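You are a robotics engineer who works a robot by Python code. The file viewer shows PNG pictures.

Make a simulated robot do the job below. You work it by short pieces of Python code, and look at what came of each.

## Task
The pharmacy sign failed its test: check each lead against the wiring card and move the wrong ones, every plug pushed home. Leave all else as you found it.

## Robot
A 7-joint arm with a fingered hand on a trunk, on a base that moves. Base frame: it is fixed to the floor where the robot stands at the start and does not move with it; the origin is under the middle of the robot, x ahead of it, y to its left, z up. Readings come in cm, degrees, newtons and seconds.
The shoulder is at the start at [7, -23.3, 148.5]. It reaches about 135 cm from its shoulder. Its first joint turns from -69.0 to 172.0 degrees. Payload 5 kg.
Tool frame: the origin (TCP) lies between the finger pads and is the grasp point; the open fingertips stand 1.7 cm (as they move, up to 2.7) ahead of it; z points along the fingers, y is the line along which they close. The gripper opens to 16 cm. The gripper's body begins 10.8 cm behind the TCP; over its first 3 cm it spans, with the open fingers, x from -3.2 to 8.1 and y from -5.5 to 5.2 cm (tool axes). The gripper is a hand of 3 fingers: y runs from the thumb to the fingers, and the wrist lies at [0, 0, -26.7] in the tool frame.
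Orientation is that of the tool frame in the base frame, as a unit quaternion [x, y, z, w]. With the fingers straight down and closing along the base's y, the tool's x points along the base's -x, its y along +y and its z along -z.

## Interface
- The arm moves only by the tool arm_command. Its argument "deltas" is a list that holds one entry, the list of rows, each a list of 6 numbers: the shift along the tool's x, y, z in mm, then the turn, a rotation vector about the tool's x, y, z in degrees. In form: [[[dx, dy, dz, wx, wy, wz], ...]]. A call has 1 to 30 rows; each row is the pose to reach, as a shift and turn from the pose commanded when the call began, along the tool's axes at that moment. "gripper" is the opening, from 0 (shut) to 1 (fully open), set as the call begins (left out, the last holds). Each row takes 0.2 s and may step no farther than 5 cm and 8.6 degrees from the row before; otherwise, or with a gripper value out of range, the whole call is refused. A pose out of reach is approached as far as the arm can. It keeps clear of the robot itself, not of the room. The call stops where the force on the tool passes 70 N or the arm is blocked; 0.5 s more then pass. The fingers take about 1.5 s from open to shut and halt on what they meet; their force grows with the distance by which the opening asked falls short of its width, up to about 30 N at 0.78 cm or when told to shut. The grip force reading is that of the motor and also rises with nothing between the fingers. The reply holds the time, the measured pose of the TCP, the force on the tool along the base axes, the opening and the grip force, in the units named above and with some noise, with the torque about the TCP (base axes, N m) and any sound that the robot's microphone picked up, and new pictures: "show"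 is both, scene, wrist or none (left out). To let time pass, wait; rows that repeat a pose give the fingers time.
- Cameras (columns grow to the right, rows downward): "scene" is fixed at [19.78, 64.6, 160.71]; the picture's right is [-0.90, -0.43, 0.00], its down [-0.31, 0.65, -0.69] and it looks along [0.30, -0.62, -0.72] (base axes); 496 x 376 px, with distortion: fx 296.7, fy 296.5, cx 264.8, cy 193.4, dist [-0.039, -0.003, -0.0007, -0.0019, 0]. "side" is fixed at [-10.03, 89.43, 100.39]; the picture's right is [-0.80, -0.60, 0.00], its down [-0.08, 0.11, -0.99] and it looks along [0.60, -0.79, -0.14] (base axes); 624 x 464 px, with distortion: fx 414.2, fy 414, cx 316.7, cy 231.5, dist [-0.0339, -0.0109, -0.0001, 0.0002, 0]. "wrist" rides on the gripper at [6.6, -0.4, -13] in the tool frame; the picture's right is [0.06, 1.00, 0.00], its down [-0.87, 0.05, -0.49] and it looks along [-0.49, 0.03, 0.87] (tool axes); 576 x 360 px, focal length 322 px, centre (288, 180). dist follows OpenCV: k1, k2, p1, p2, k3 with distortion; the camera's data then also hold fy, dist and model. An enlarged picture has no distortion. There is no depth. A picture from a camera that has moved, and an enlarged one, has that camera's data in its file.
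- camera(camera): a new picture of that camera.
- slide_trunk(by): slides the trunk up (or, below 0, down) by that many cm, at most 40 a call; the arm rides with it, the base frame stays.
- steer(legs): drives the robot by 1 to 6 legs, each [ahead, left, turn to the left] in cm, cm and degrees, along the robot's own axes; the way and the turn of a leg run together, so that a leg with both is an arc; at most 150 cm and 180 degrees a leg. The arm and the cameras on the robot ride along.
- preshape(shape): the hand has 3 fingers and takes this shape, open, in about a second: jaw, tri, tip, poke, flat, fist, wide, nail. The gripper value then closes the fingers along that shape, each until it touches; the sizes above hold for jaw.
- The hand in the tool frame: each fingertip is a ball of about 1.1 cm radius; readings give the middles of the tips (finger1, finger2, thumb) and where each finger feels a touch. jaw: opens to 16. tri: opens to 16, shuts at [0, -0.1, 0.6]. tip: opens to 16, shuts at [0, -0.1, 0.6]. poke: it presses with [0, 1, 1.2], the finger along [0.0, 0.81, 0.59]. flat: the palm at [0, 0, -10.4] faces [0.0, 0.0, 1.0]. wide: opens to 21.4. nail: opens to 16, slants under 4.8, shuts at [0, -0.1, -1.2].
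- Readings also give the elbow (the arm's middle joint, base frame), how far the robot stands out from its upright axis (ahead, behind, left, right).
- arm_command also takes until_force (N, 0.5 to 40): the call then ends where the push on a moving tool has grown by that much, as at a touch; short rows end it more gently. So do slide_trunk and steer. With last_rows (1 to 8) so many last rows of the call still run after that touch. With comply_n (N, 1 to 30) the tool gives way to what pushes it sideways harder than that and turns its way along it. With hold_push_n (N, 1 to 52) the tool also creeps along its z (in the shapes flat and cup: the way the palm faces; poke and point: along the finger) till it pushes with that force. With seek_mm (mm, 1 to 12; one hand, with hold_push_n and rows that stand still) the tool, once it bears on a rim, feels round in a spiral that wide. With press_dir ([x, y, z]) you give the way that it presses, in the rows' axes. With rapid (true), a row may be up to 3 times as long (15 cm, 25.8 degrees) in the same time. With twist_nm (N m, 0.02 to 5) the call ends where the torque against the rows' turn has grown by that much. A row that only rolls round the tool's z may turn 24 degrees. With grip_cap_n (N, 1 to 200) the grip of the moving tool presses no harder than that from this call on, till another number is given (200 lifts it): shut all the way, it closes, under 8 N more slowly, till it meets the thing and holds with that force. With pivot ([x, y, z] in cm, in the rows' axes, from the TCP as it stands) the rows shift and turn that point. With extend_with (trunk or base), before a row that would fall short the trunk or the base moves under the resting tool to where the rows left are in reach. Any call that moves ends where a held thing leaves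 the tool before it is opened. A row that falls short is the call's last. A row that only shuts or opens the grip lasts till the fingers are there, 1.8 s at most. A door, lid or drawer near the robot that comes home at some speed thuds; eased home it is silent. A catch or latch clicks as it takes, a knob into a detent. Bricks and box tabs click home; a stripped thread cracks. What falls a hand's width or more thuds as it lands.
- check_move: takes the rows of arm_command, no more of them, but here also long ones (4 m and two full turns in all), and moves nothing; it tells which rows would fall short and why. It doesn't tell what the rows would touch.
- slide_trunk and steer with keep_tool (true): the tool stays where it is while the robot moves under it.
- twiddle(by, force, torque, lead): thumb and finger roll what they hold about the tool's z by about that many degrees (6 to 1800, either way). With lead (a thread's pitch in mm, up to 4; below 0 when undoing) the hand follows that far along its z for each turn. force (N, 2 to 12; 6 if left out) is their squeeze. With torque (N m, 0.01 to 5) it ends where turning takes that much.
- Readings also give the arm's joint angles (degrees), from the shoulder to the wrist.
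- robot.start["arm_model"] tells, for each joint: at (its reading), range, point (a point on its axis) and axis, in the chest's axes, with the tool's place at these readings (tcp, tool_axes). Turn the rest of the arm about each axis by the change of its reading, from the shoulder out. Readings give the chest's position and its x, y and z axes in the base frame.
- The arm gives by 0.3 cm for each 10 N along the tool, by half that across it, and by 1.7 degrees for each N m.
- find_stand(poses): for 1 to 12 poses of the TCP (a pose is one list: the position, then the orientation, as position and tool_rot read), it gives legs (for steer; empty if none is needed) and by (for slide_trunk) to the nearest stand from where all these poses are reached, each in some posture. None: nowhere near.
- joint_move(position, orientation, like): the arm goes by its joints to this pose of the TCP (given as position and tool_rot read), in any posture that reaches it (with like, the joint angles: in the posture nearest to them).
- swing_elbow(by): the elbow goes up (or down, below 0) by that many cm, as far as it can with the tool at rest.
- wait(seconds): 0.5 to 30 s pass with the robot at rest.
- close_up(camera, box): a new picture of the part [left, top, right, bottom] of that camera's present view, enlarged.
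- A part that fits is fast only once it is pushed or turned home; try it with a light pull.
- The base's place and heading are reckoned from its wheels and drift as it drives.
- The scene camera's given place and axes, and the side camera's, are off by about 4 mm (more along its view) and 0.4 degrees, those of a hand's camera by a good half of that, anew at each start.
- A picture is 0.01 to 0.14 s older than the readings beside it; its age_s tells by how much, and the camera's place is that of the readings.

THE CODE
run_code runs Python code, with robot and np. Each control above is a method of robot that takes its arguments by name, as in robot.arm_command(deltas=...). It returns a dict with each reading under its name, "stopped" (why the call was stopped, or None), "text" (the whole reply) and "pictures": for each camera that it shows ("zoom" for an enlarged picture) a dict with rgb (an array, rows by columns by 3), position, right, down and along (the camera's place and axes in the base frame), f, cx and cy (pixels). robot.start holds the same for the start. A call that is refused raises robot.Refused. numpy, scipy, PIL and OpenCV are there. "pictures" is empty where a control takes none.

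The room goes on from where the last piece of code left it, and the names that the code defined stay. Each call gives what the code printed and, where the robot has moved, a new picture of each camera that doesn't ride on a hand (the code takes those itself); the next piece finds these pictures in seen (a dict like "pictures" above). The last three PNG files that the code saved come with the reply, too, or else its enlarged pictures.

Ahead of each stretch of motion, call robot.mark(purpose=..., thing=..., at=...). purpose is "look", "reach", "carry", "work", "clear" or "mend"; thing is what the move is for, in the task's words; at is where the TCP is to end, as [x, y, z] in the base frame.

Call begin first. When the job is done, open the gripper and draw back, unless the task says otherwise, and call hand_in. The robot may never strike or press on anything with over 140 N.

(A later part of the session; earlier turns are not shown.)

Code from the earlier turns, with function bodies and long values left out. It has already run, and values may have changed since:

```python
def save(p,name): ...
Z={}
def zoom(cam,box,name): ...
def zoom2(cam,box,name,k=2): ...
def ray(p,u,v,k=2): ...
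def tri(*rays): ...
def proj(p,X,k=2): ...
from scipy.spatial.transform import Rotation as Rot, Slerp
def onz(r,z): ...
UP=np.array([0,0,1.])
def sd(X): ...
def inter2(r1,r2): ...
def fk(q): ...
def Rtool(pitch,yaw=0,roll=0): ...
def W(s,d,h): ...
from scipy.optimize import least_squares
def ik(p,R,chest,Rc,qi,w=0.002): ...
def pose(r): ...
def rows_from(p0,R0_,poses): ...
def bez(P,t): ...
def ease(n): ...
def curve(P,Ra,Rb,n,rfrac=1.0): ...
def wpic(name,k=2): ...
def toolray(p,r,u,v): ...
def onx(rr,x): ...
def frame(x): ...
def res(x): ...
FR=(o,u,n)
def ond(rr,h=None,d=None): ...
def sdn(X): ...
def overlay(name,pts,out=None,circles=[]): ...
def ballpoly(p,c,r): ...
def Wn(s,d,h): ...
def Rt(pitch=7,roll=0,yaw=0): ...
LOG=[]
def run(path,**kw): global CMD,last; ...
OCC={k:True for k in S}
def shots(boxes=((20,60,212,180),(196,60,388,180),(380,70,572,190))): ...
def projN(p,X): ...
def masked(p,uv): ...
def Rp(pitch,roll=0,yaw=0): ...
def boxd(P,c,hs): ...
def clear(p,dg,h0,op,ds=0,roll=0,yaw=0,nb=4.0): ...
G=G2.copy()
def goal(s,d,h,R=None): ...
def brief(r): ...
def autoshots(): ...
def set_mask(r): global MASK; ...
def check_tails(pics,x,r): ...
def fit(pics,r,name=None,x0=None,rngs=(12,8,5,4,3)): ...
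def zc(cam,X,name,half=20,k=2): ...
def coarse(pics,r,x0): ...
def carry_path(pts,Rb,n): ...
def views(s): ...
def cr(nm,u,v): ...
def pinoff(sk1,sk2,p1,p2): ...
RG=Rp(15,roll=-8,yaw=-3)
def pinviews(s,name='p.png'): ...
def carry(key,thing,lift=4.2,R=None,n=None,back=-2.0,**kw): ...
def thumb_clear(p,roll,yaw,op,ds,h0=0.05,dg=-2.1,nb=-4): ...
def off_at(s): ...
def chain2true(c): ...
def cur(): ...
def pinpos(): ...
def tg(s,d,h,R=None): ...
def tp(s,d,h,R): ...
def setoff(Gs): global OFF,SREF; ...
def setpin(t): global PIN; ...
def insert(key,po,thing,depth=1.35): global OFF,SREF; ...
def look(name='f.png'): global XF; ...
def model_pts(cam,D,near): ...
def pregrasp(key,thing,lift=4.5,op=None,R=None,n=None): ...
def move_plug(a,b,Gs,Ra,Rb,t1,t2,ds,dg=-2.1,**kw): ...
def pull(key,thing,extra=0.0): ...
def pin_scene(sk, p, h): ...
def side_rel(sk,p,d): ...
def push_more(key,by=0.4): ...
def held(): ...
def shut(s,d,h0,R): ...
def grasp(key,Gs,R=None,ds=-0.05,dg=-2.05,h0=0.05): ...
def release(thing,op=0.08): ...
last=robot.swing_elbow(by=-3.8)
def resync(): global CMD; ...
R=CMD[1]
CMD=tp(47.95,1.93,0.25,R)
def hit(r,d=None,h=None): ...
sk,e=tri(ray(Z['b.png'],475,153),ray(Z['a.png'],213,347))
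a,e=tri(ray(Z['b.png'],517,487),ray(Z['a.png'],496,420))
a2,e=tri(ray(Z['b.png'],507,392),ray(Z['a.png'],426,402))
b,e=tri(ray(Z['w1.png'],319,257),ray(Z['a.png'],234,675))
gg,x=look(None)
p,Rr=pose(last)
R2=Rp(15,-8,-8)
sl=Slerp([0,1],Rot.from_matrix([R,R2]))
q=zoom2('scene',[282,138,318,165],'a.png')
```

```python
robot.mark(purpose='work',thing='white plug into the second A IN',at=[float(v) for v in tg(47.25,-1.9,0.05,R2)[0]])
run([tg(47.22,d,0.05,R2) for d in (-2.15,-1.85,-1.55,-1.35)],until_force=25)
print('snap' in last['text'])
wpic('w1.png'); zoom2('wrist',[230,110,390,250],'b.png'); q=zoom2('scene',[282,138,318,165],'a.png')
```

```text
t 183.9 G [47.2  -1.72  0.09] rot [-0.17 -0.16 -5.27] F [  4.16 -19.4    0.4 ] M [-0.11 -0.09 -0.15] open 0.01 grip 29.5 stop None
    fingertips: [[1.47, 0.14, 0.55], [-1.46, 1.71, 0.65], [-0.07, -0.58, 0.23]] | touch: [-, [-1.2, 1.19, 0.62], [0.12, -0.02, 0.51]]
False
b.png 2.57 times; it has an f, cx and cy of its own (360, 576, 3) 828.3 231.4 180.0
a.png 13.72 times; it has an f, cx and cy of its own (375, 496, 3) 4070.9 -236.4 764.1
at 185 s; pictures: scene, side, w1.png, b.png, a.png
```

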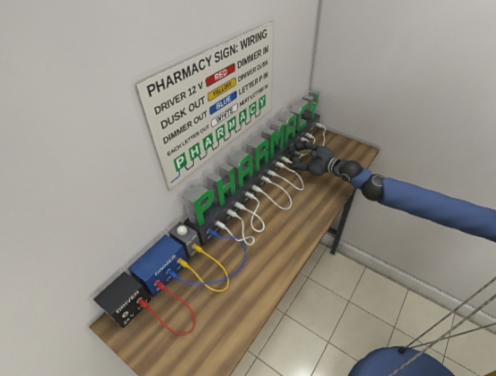

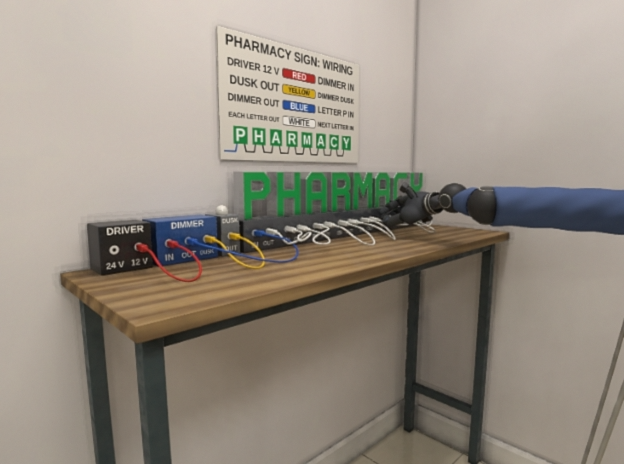

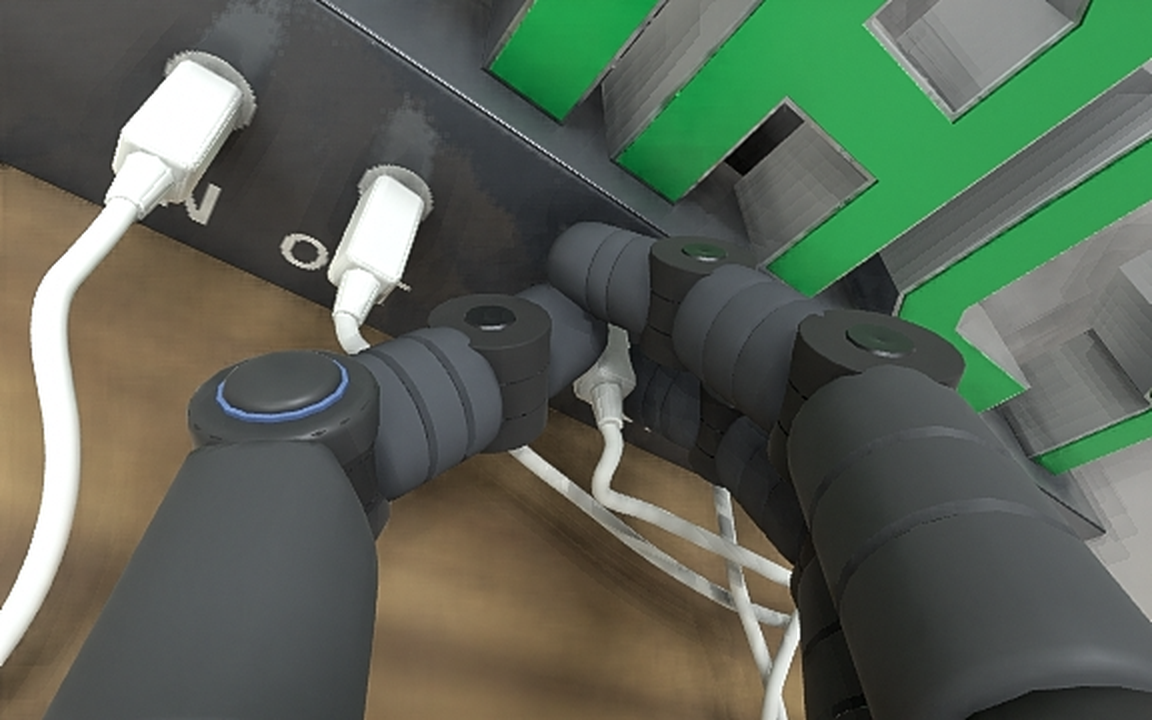

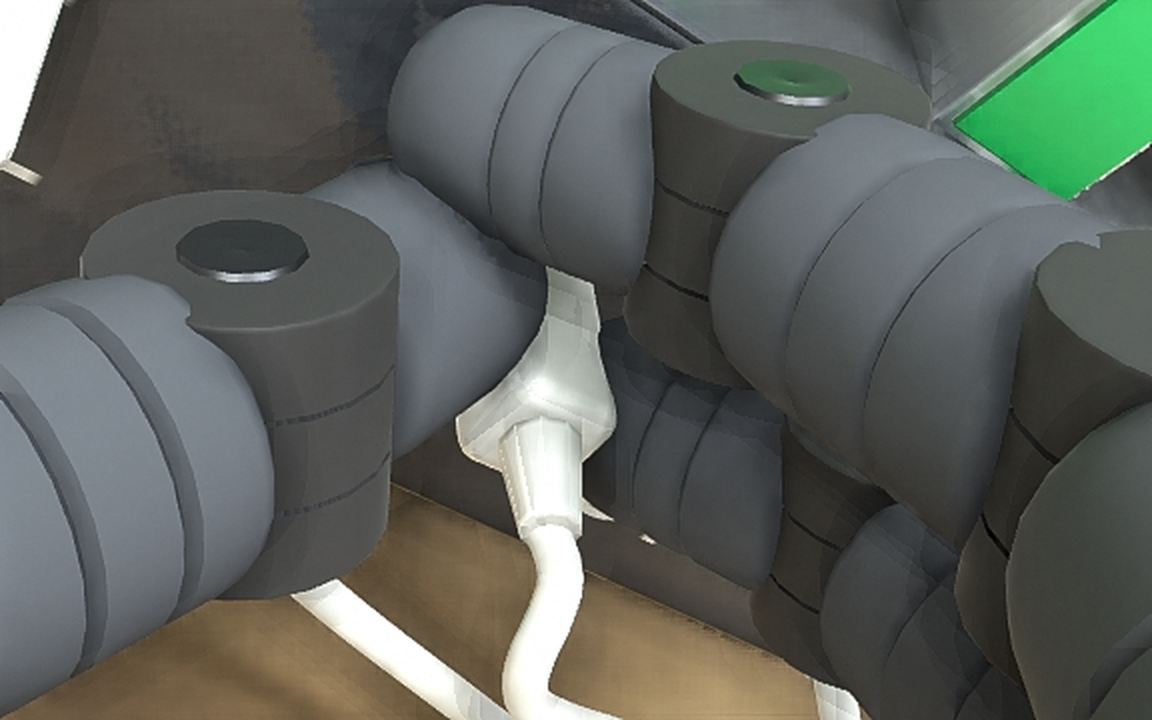

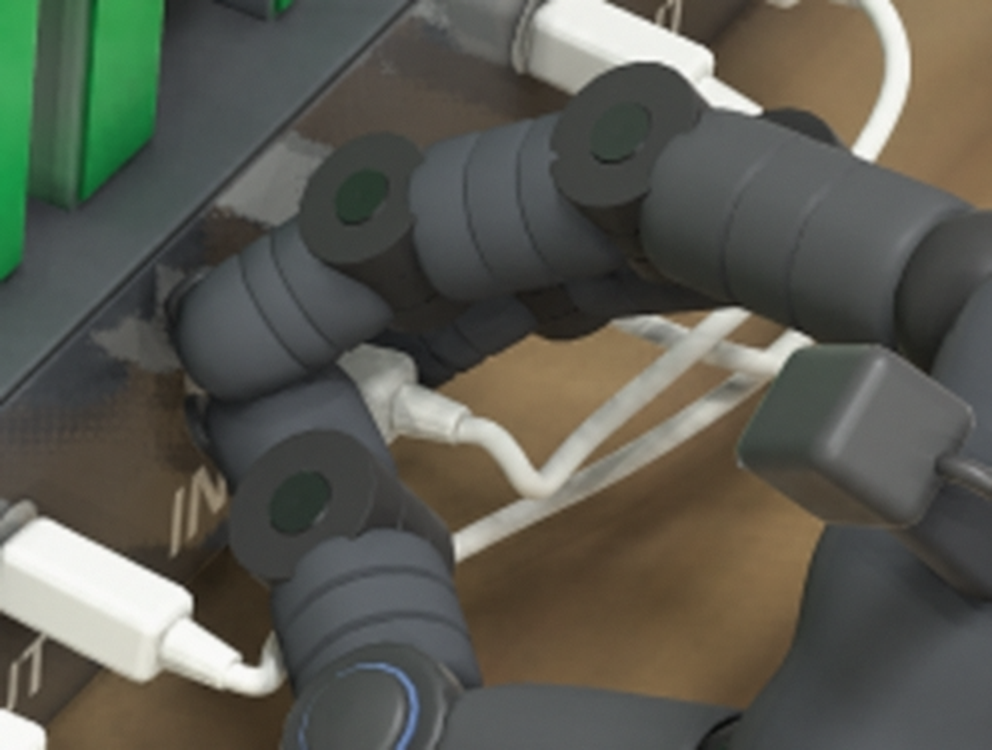

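```python
run([tg(47.15,-1.2,-0.03,R2),tg(47.1,-1.05,-0.08,R2)],until_force=15)
print('snap' in last['text'])
wpic('w1.png'); zoom2('wrist',[230,110,390,250],'b.png'); q=zoom2('scene',[282,138,318,165],'a.png')
```

```text
t 186.0 G [47.18 -1.61 -0.06] rot [ 0.04 -0.04 -5.13] F [  6.34 -23.23   0.8 ] M [-0.02 -0.01 -0.05] open 0.01 grip 30.1 stop None
    fingertips: [[1.47, 0.14, 0.55], [-1.46, 1.71, 0.65], [-0.07, -0.58, 0.23]] | touch: [-, [-1.16, 1.09, 0.56], [0.13, 0.06, 0.47]]
False
b.png 2.57 times; it has an f, cx and cy of its own (360, 576, 3) 828.3 231.4 180.0
a.png 13.72 times; it has an f, cx and cy of its own (375, 496, 3) 4070.9 -236.4 764.1
at 186 s; pictures: scene, side, w1.png, b.png, a.png
```

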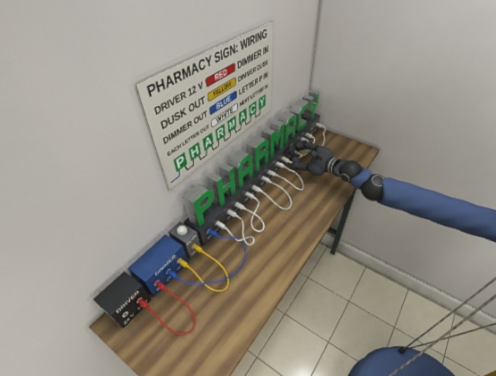

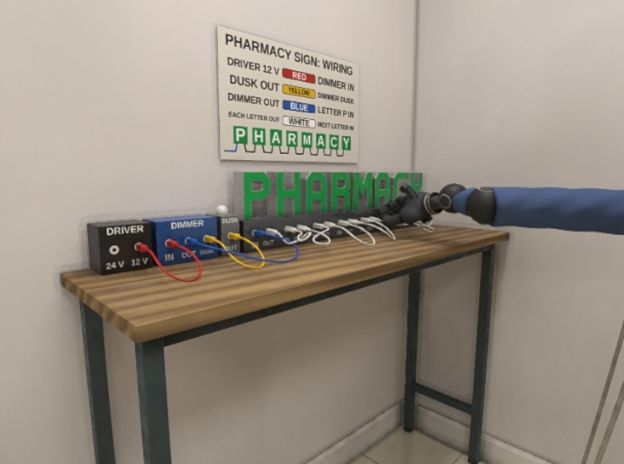

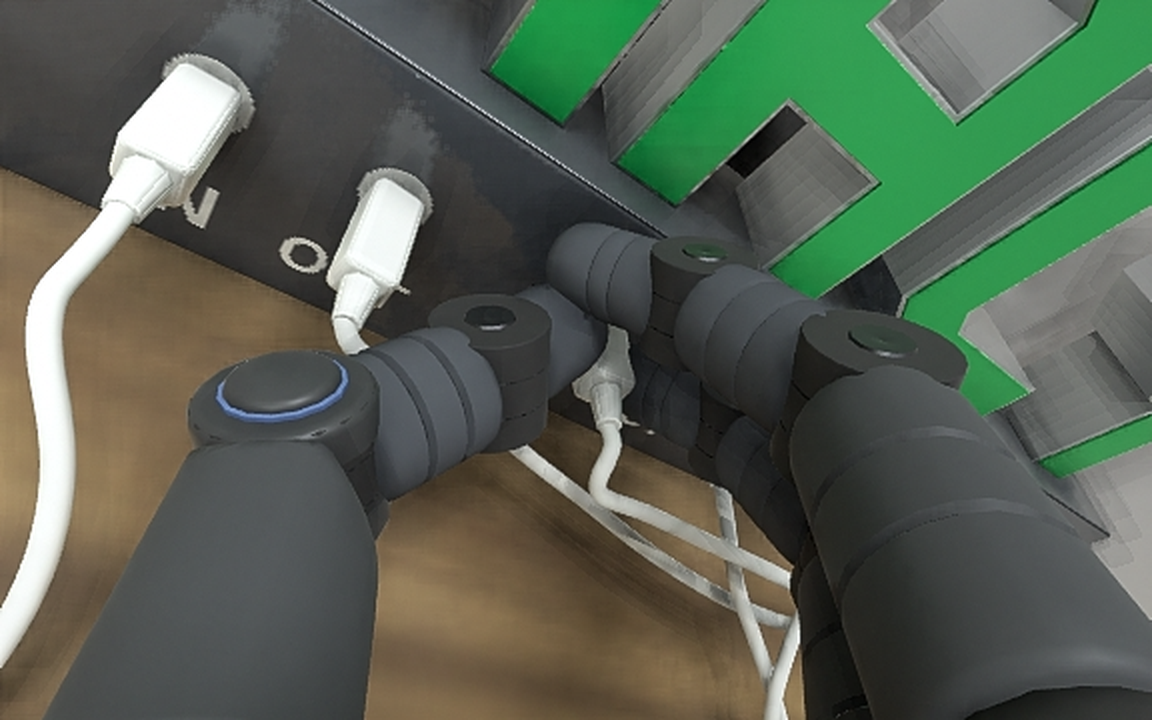

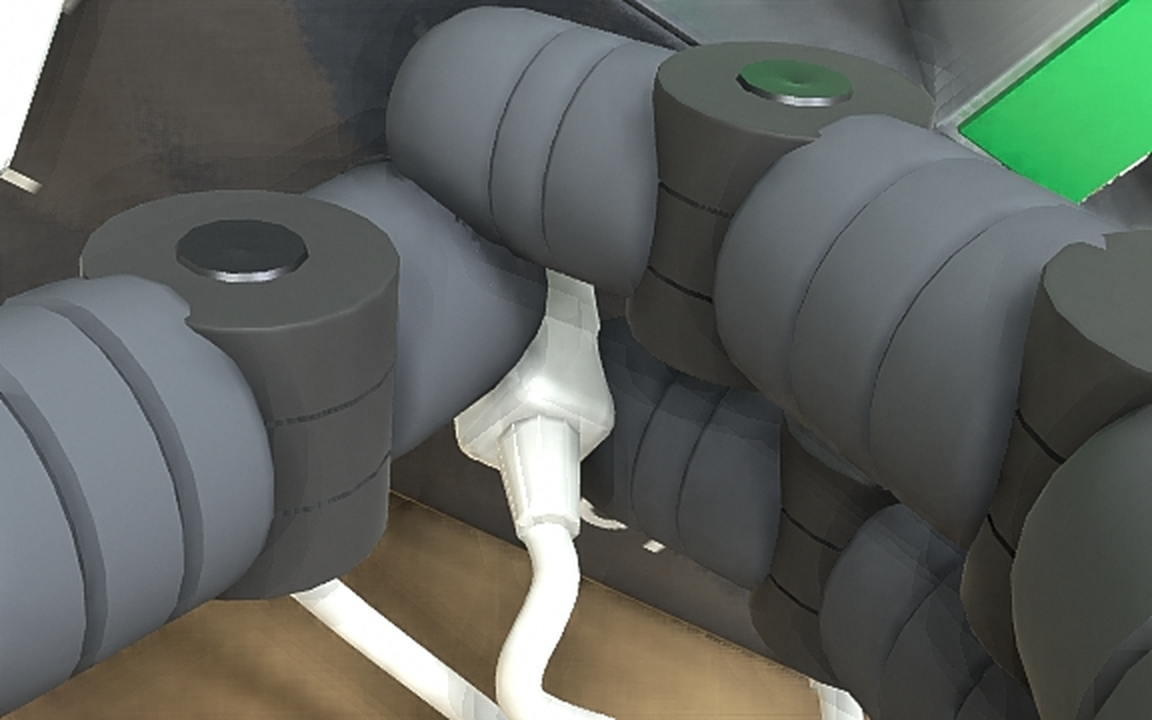

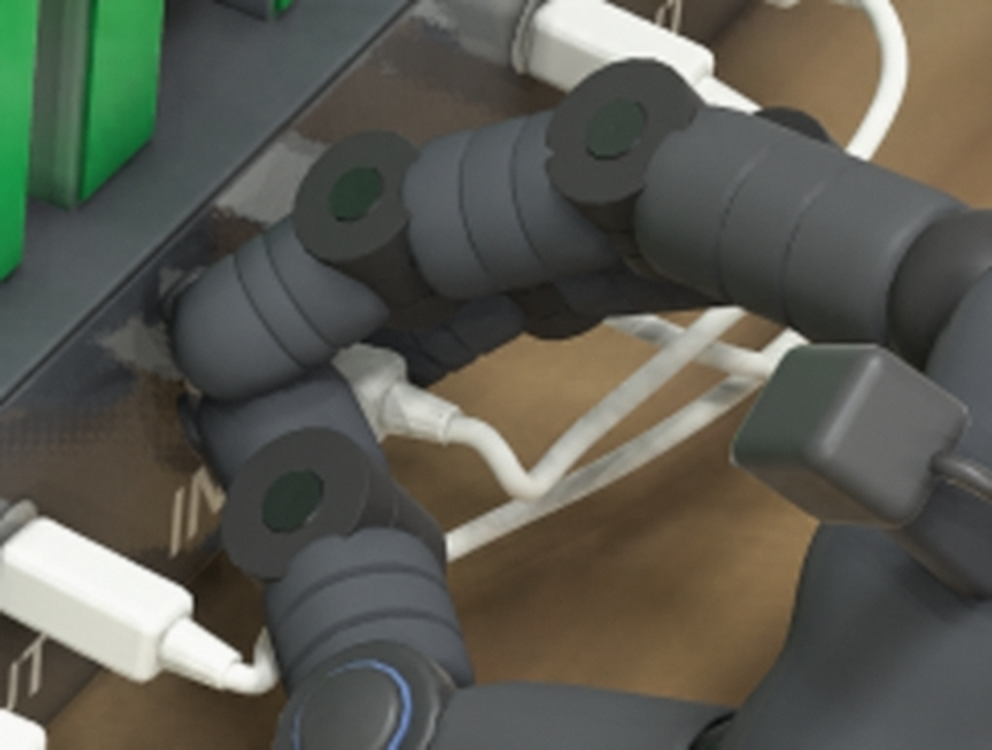

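```python
zoom2('side',[370,205,402,229],'b.png'); gg,x=look(None); pinviews(48)
p,Rr=pose(last)
for t in last['fingertips']: print(sdn(p+Rr@np.array(t))-x[:3])
print([ (l['time'],[z for z in l['text'].split('\n') if 'snap' in z or 'pop' in z or 'sound' in z.lower()]) for c,l in LOG if 'snap' in l['text'] or 'pop' in l['text']])
```

```text
b.png 14.90 times; it has an f, cx and cy of its own (458, 624, 3) 6171.9 -721.5 445.6
fit: shift [-0.17  0.32 -0.2 ] rot [-0.07  0.05 -0.  ] n 96 med 0.49 => G true [47.36 -1.93  0.14]
[46.3  -1.2   1.98]
[49.16 -2.12  0.55]
[46.45 -1.98  0.45]
[(24.6, ['heard: pop']), (30.3, ['heard: snap']), (39.6, ['heard: pop']), (44.6, ['heard: snap']), (53.5, ['heard: pop']), (59.5, ['heard: snap']), (68.1, ['heard: pop']), (72.1, ['heard: snap']), (80.2, ['heard: pop']), (84.3, ['heard: snap']), (94.0, ['heard: pop']), (99.4, ['heard: snap']), (107.6, ['heard: pop']), (110.6, ['heard: snap']), (125.8, ['heard: pop']), (133.6, ['heard: snap']), (143.3, ['heard: pop']), (148.8, ['heard: snap']), (159.8, ['heard: pop'])]
at 186 s; pictures: b.png, p.png
```

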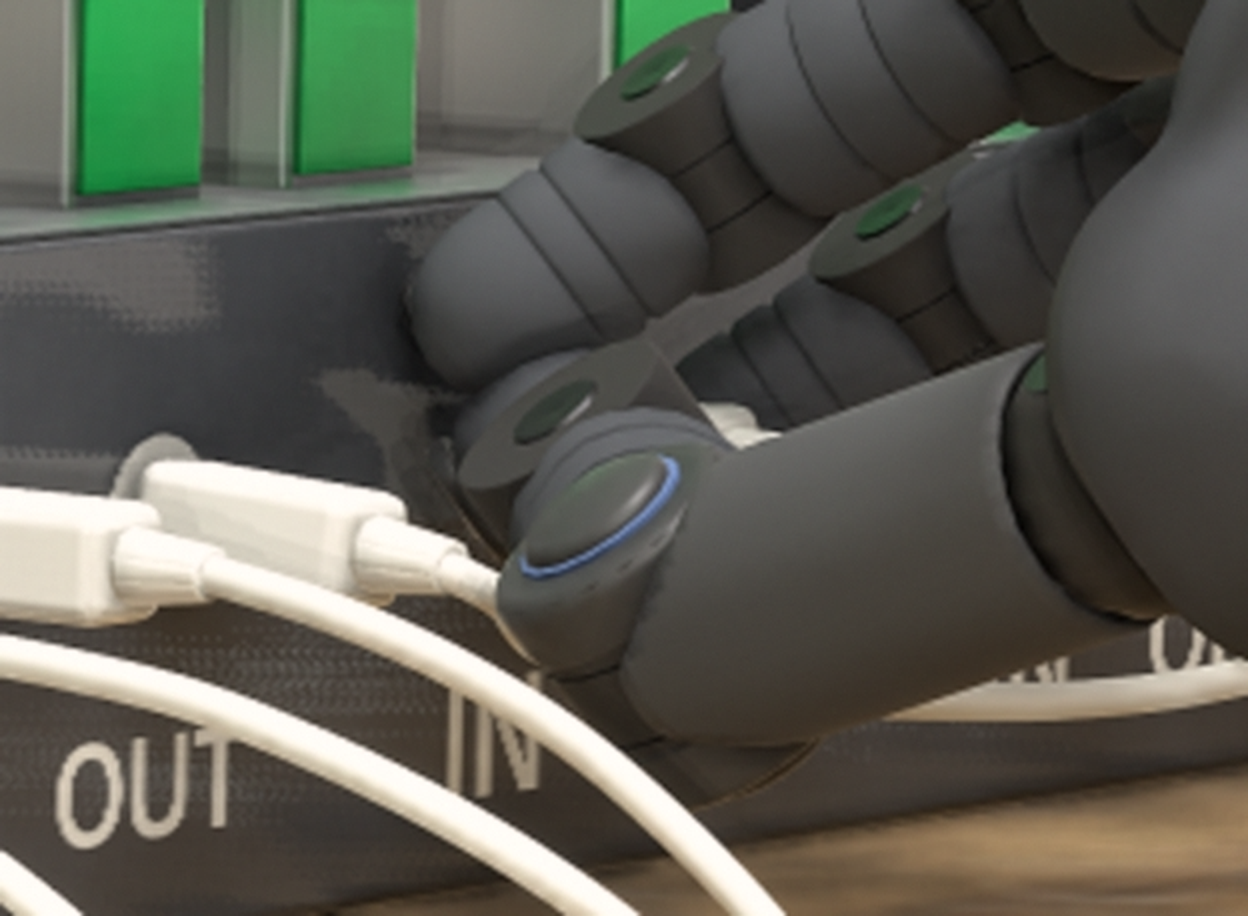

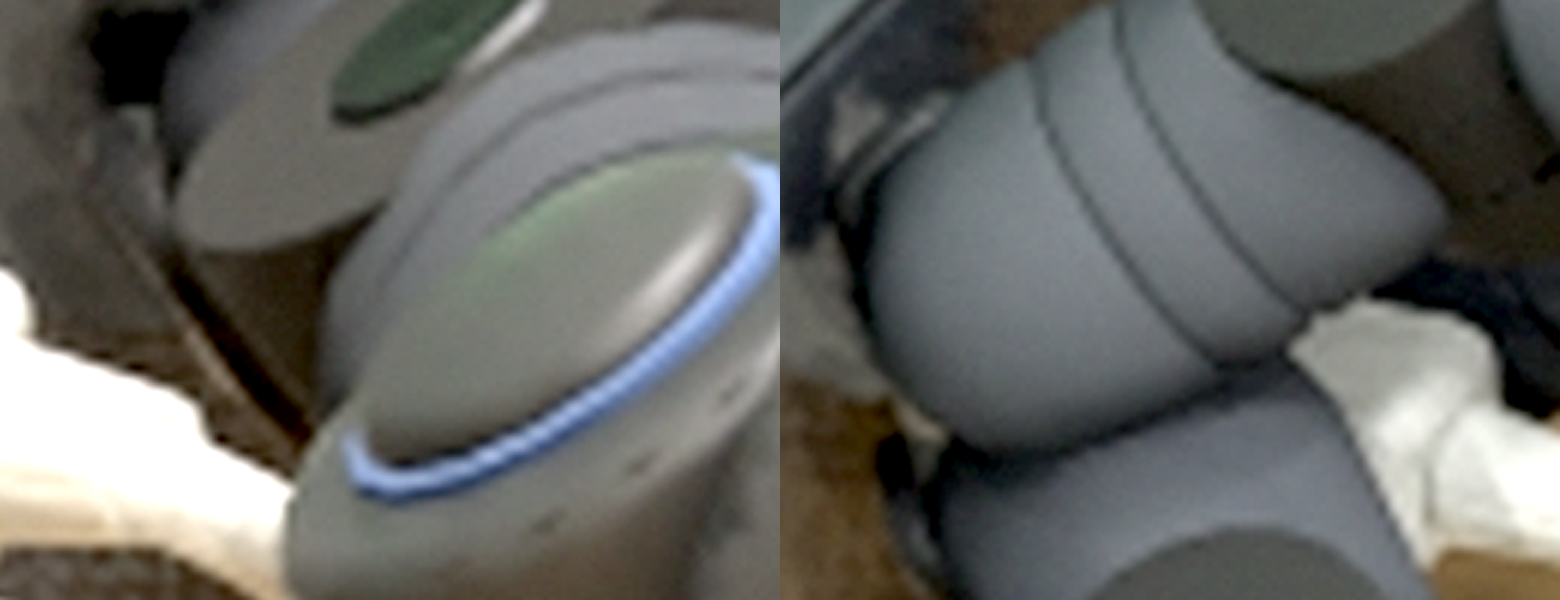

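```python
Mx=np.array([FR[1],FR[2],UP]).T
def scene_ray(nm,u,v,s,us,vs):
    o,d=ray(Z[nm],us,vs); P=Wn(s,-0.1,0); foot=o+d*((P-o)@d); o2,d2=ray(Z[nm],u,v); return o2+(P-foot),d2
def wrist_ray(nm,u,v,x):
    o,d=ray(Z[nm],u,v); return o-Mx@x[:3],d
zoom2('wrist',[230,110,390,250],'b.png'); wpic('w1.png')
for nm,w,sc in (('tail',('b.png',549,523),(451,427)),('boot',('b.png',538,428),(389,401))):
    a,e=tri(wrist_ray(*w,x),scene_ray('a.png',*sc,48,213,347)); print(nm,sdn(a),e)
a,e=tri(wrist_ray('w1.png',346,319,x),scene_ray('a.png',234,675,48,213,347)); print('Mout tail',sdn(a),e)
a,e=tri(wrist_ray('w1.png',363,281,x),scene_ray('a.png',172,640,48,213,347)); print('Mout boot',sdn(a),e)
print(hit(wrist_ray('w1.png',123,208,x),h=0),hit(wrist_ray('w1.png',346,319,x),h=0),hit(wrist_ray('b.png',549,523,x),h=0))
```

```text
b.png 2.57 times; it has an f, cx and cy of its own (360, 576, 3) 828.3 231.4 180.0
tail [47.72 -4.22  0.63] [0.08, 0.08]
boot [47.69 -3.21  0.64] [0.05, 0.05]
Mout tail [42.08 -3.92 -0.17] [0.12, 0.12]
Mout boot [42.15 -2.86 -0.1 ] [0.1, 0.1]
[38.39 -3.7   0.  ] [42.1  -3.92  0.  ] [48.39 -3.53  0.  ]
at 186 s; pictures: b.png, w1.png
```

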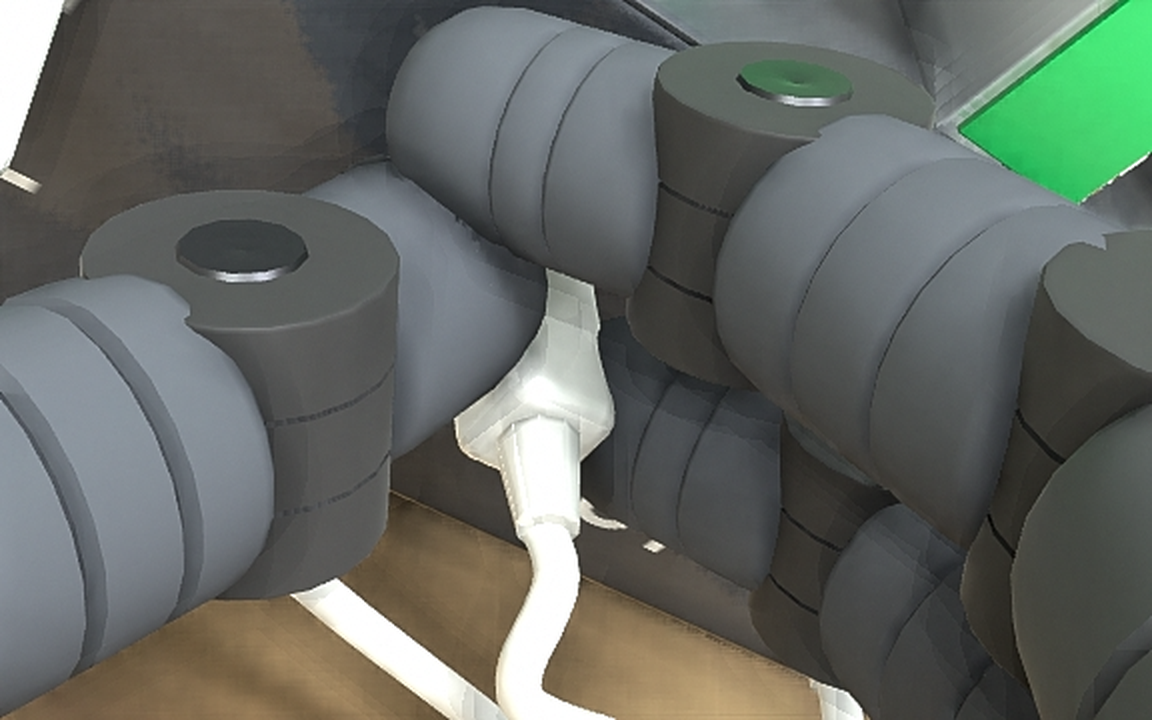

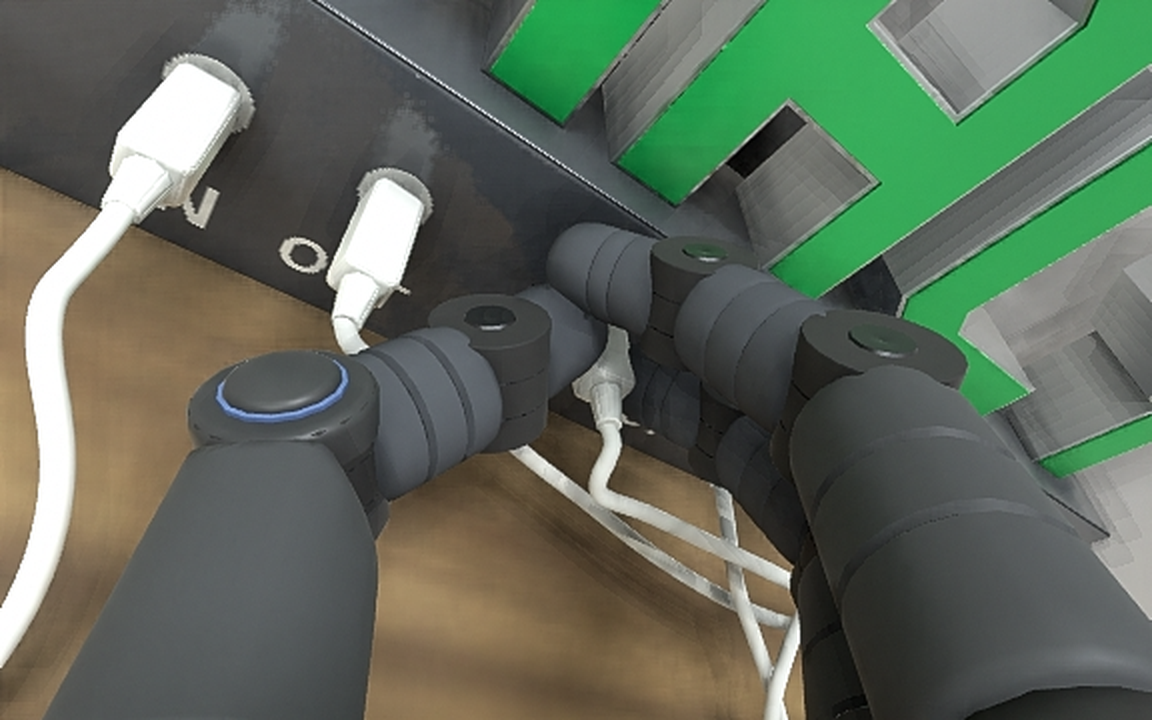

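```python
R3=Rp(10.5,-8,-4)
sl=Slerp([0,1],Rot.from_matrix([R2,R3]))
run([tg(47.25,-1.2,-0.28,sl(0.5).as_matrix()),tg(47.38,-1.15,-0.48,R3),tg(47.38,-0.95,-0.48,R3)],until_force=25)
print('snap' in last['text'])
zoom2('side',[370,205,402,229],'c.png'); zoom2('wrist',[230,110,390,250],'b.png'); q=zoom2('scene',[282,138,318,165],'a.png')
```

```text
t 186.9 G [47.18 -1.46 -0.31] rot [ 4.62 -0.23 -0.96] F [  2.74 -18.7    4.  ] M [-0.05 -0.04 -0.17] open 0.01 grip 29.5 stop None
    fingertips: [[1.47, 0.14, 0.55], [-1.46, 1.71, 0.65], [-0.07, -0.58, 0.23]] | touch: [-, [-1.29, 1.15, 0.59], [0.08, -0.01, 0.41]] | heard: snap
True
c.png 14.90 times; it has an f, cx and cy of its own (458, 624, 3) 6171.9 -721.5 445.6
b.png 2.57 times; it has an f, cx and cy of its own (360, 576, 3) 828.3 231.4 180.0
a.png 13.72 times; it has an f, cx and cy of its own (375, 496, 3) 4070.9 -236.4 764.1
at 187 s; pictures: scene, side, c.png, b.png, a.png
```

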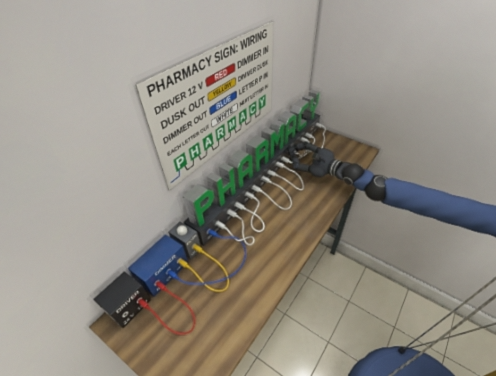

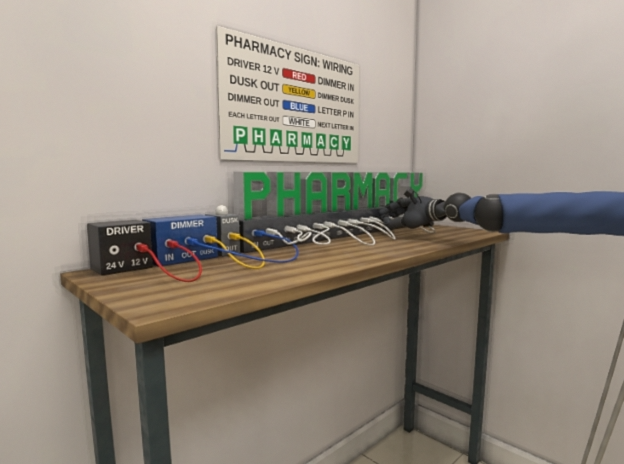

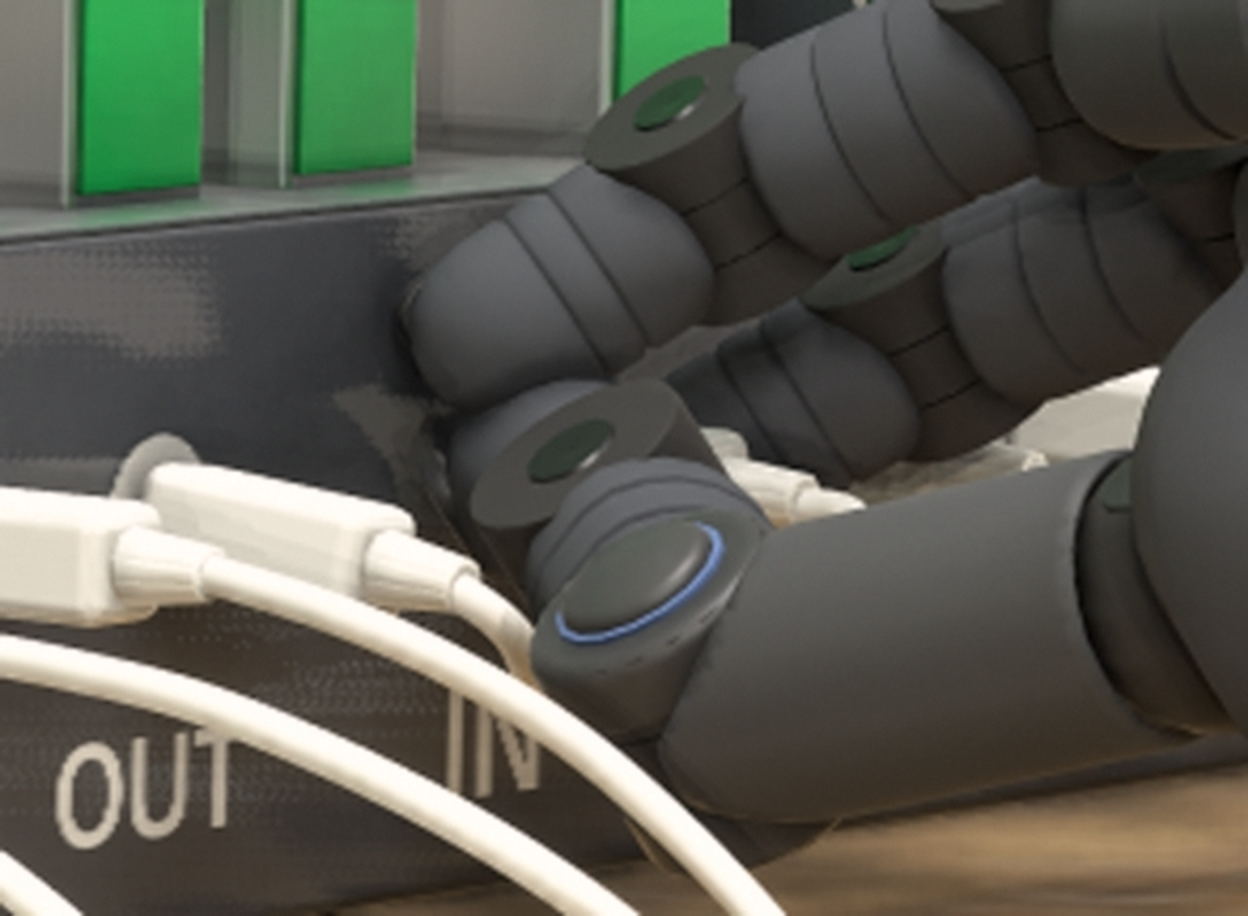

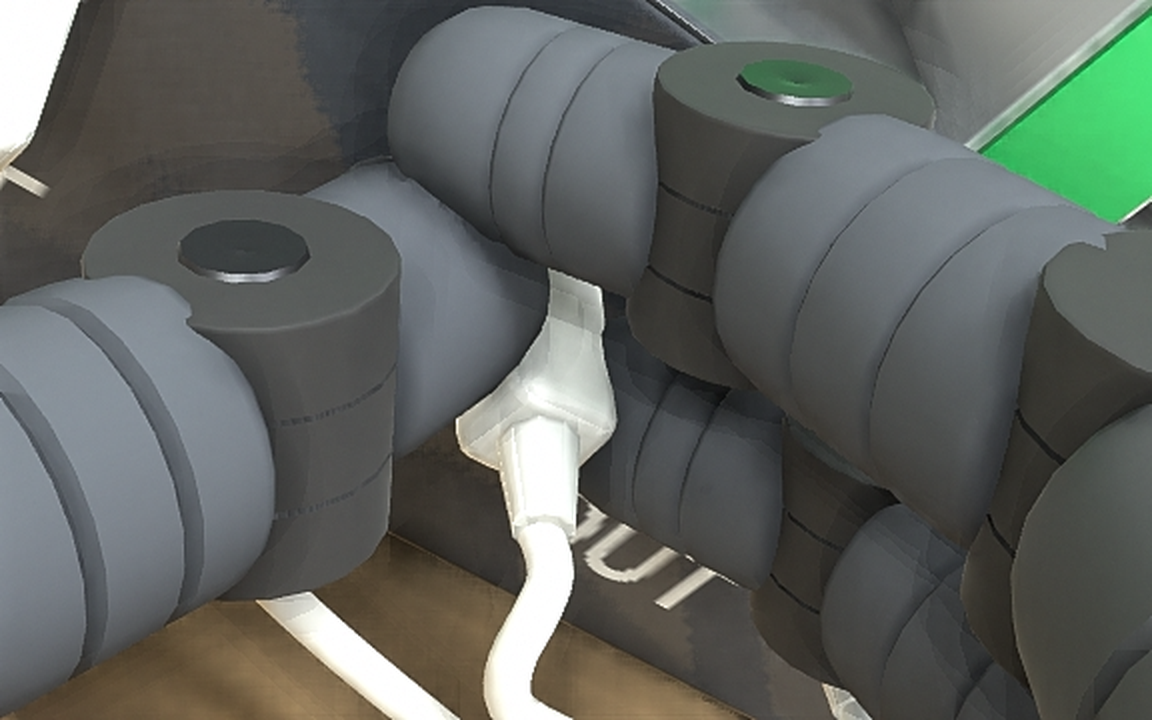

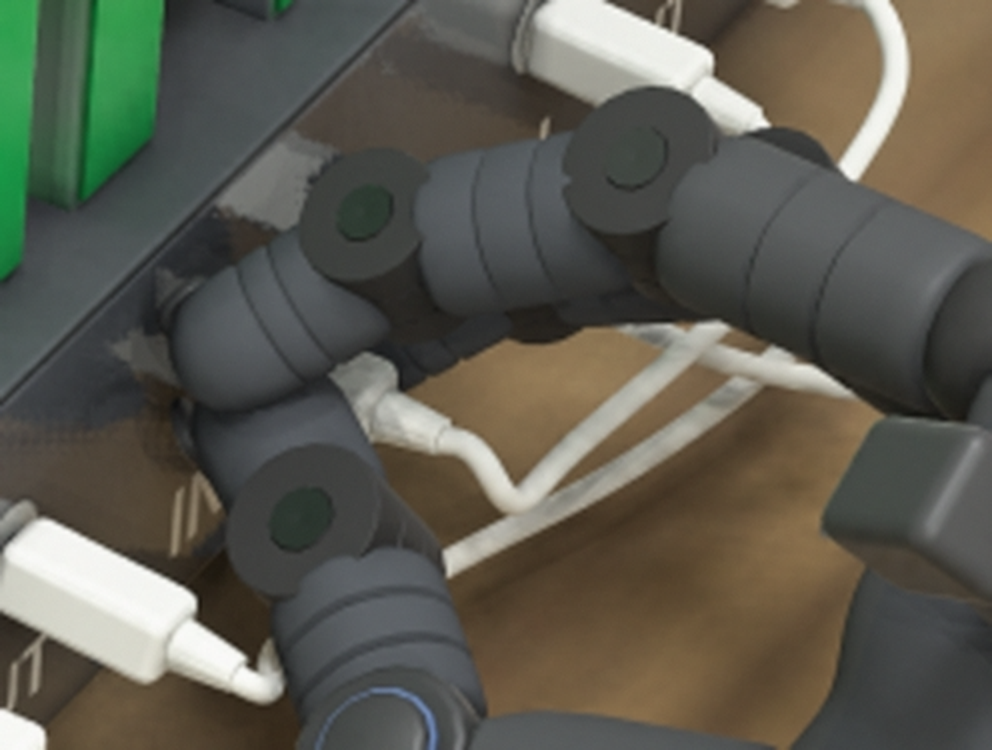

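```python
OCC['A2in']=True
robot.mark(purpose='clear',thing='white plug in the second A IN',at=[float(v) for v in tg(47.95,-3.6,1.7,R3)[0]])
sl=Slerp([0,1],Rot.from_matrix([R3,RG]))
run([tg(47.45,-1.55,-0.35,R3),tg(47.6,-1.8,-0.25,R3),tg(47.8,-1.9,-0.15,R3),tg(47.9,-2.0,0.0,sl(0.2).as_matrix()),tg(47.95,-2.7,0.6,sl(0.6).as_matrix()),tg(47.95,-3.6,1.7,RG)],gripper=0.08)
print(last['joint angles'],sdn(last['elbow']))
wpic('w1.png'); zoom2('scene',[270,112,345,169],'a.png'); zoom2('side',[355,180,459,258],'b.png')
```

```text
t 188.6 G [47.71 -3.28  1.55] rot [ 0.11 -0.27 -0.16] F [0.08 0.11 0.2 ] M [ 0.02 -0.01  0.01] open 1.34 grip 0.1 stop None
    fingertips: [[1.5, 1.67, 0.59], [-1.55, 1.68, 0.65], [0.04, -1.97, 0.44]]
[-5.3, 16.8, -5.7, 102.3, 11.1, -23.0, 69.1] [ 48.64 -80.73   7.82]
a.png 6.51 times; it has an f, cx and cy of its own (375, 496, 3) 1933.0 -32.3 534.1
b.png 5.84 times; it has an f, cx and cy of its own (458, 624, 3) 2420.3 -217.5 302.5
at 189 s; pictures: scene, side, w1.png, a.png, b.png
```

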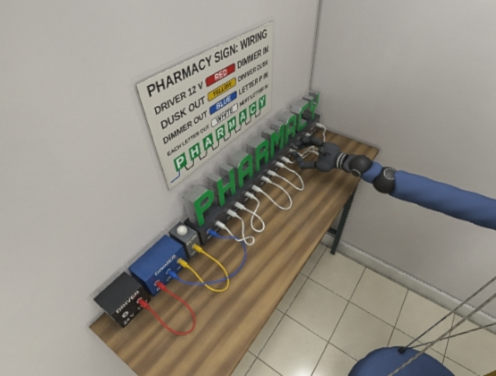

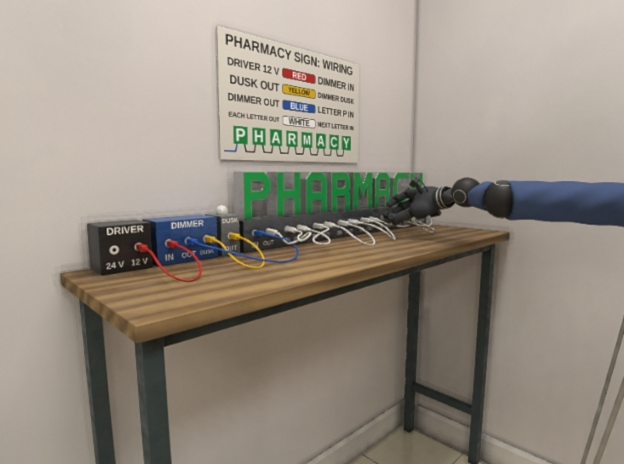

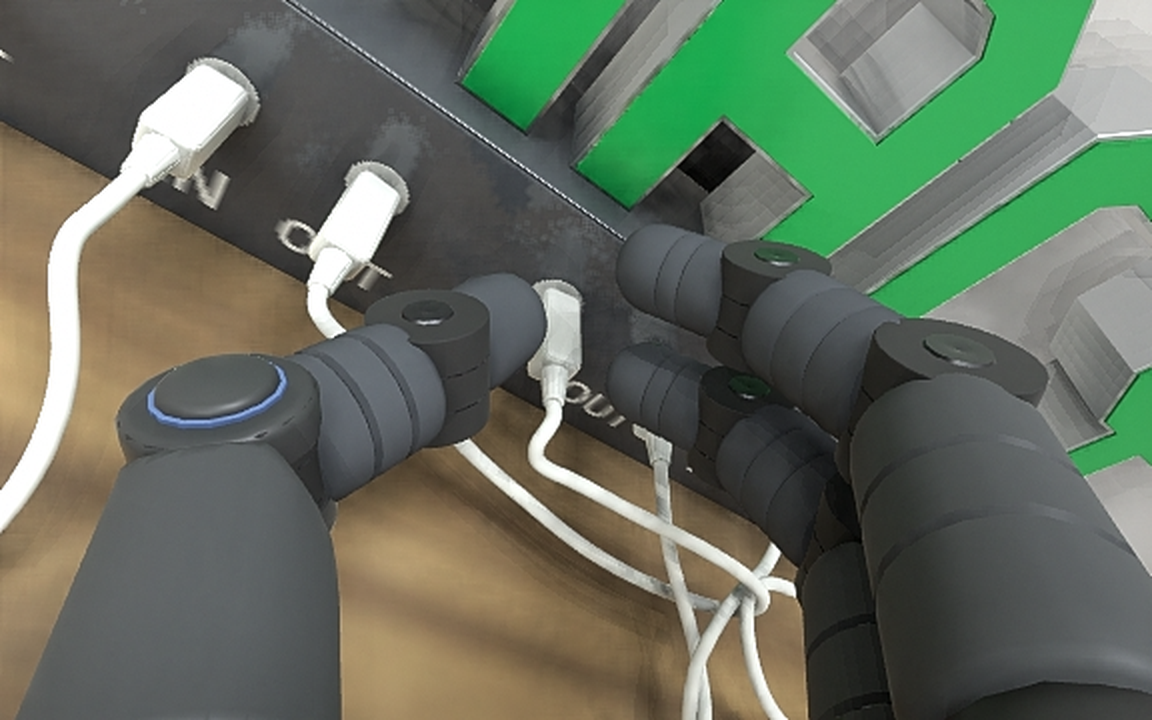

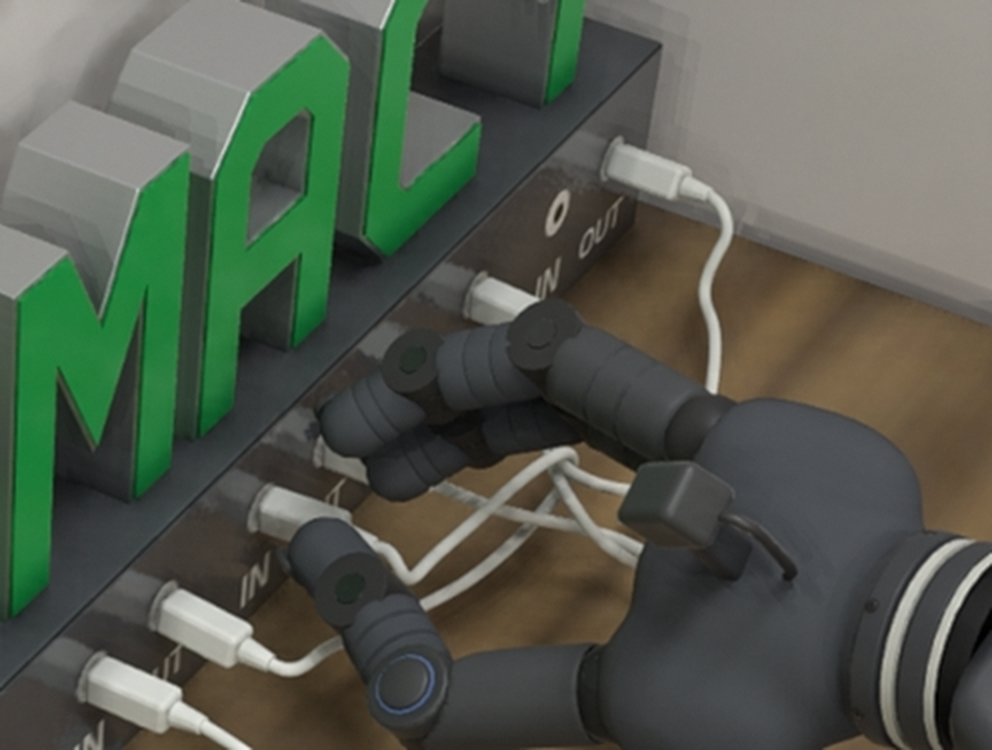

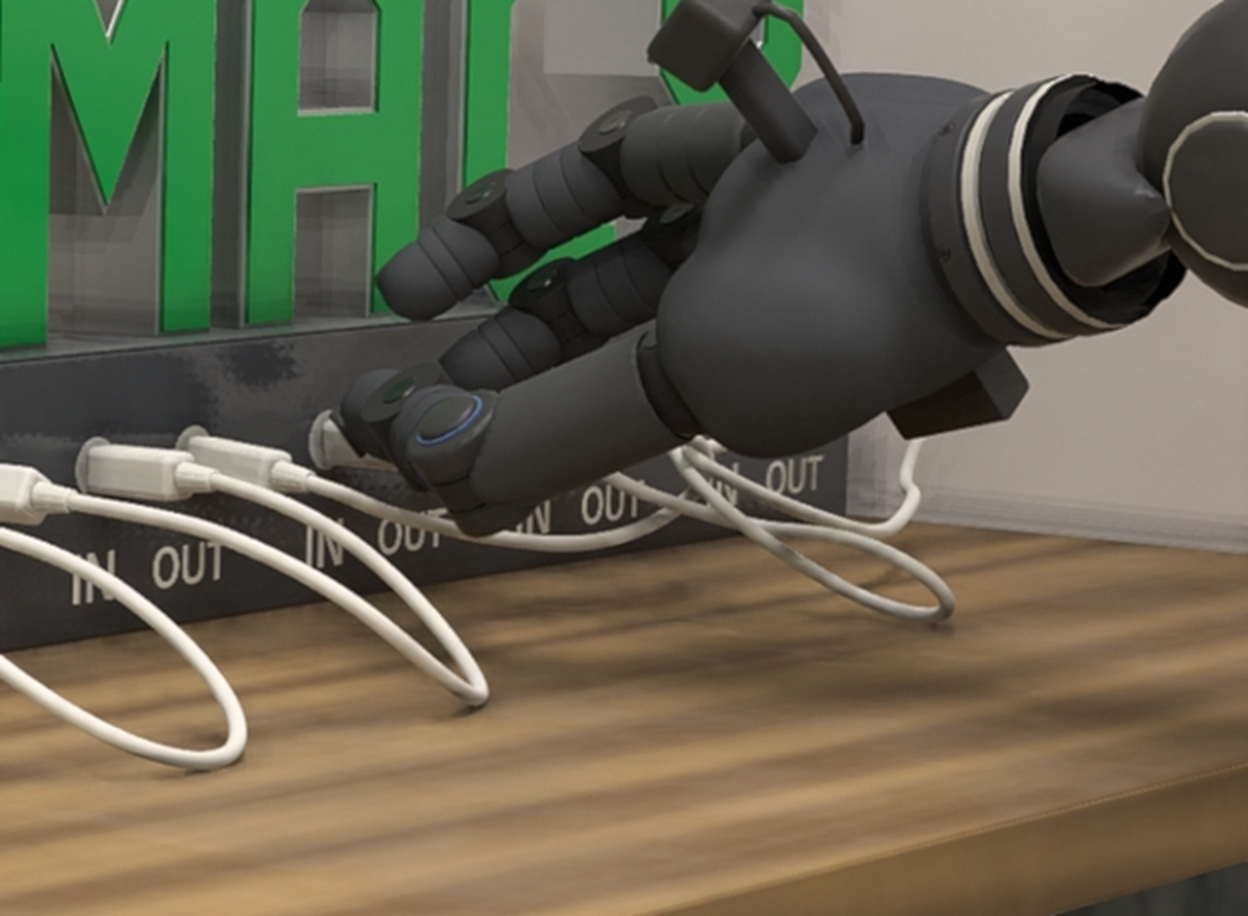

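```python
def ang(Rm):
    f=lambda a: Rot.from_matrix(Rp(*a)@Rm.T).as_rotvec()
    return np.round(least_squares(f,[15,0,0]).x,1)
for c,l in LOG:
    p,Rr=pose(l); g=sdn(p+Rr@G)
    if g[0]>69: print(l['time'],g,ang(Rr),Mx.T@np.array(l['contact_force']),l['opening'],l['fingertips'],sdn(l['elbow']),l['stopped'])
RYO=Rp(15,17,-9.5)
c=cur()
P=[c,np.array([c[0]+0.5,-5.5,6.5]),np.array([66.5,-5.5,6.0]),np.array([70.7,-4.2,2.7])]
path=[tg(*q,Rr) for q,Rr in curve(P,CMD[1],RYO,11,0.85)]
print(robot.check_move(deltas=[rows_from(*CMD,path)])['text'])
zoom2('scene',[305,118,335,141],'a.png')
```

```text
27.5 [70.92 -3.67  0.05] [14.9 11.4 -3.7] [-10.35  -0.41   3.6 ] 0.13 [[1.54, -0.28, 0.23], [-1.41, 1.12, 0.69], [0.02, -1.24, 0.27]] [ 49.03 -76.96   7.94] None
28.4 [71.1  -3.63  0.  ] [14.8 16.8 -7.1] [-2.16  0.29 -0.4 ] 0.13 [[1.54, -0.28, 0.23], [-1.44, 1.2, 0.72], [0.02, -1.24, 0.27]] [ 46.87 -76.26   7.52] None
30.3 [71.   -1.84 -0.05] [15.  16.9 -7.4] [  0.79 -11.61  -0.6 ] 0.22 [[1.54, -0.28, 0.23], [-1.45, 1.32, 0.52], [-0.11, -1.08, 0.23]] [ 47.32 -74.71   7.92] None
31.9 [70.78 -4.29  2.2 ] [14.9 18.8 -9.9] [ 0.   0.  -0.4] 1.11 [[1.44, 1.51, 0.64], [-1.53, 1.54, 0.67], [0.04, -1.65, 0.5]] [ 45.76 -76.82   7.09] None
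every row is in reach
fingertips at the last pose, as now bent (base frame): [[44.6, -50.4, 91.8], [43.7, -50.7, 88.9], [44.9, -46.9, 89.8]]
a.png 14.18 times; it has an f, cx and cy of its own (375, 496, 3) 4206.6 -539.3 1097.5
at 189 s; pictures: scene, side, a.png
```

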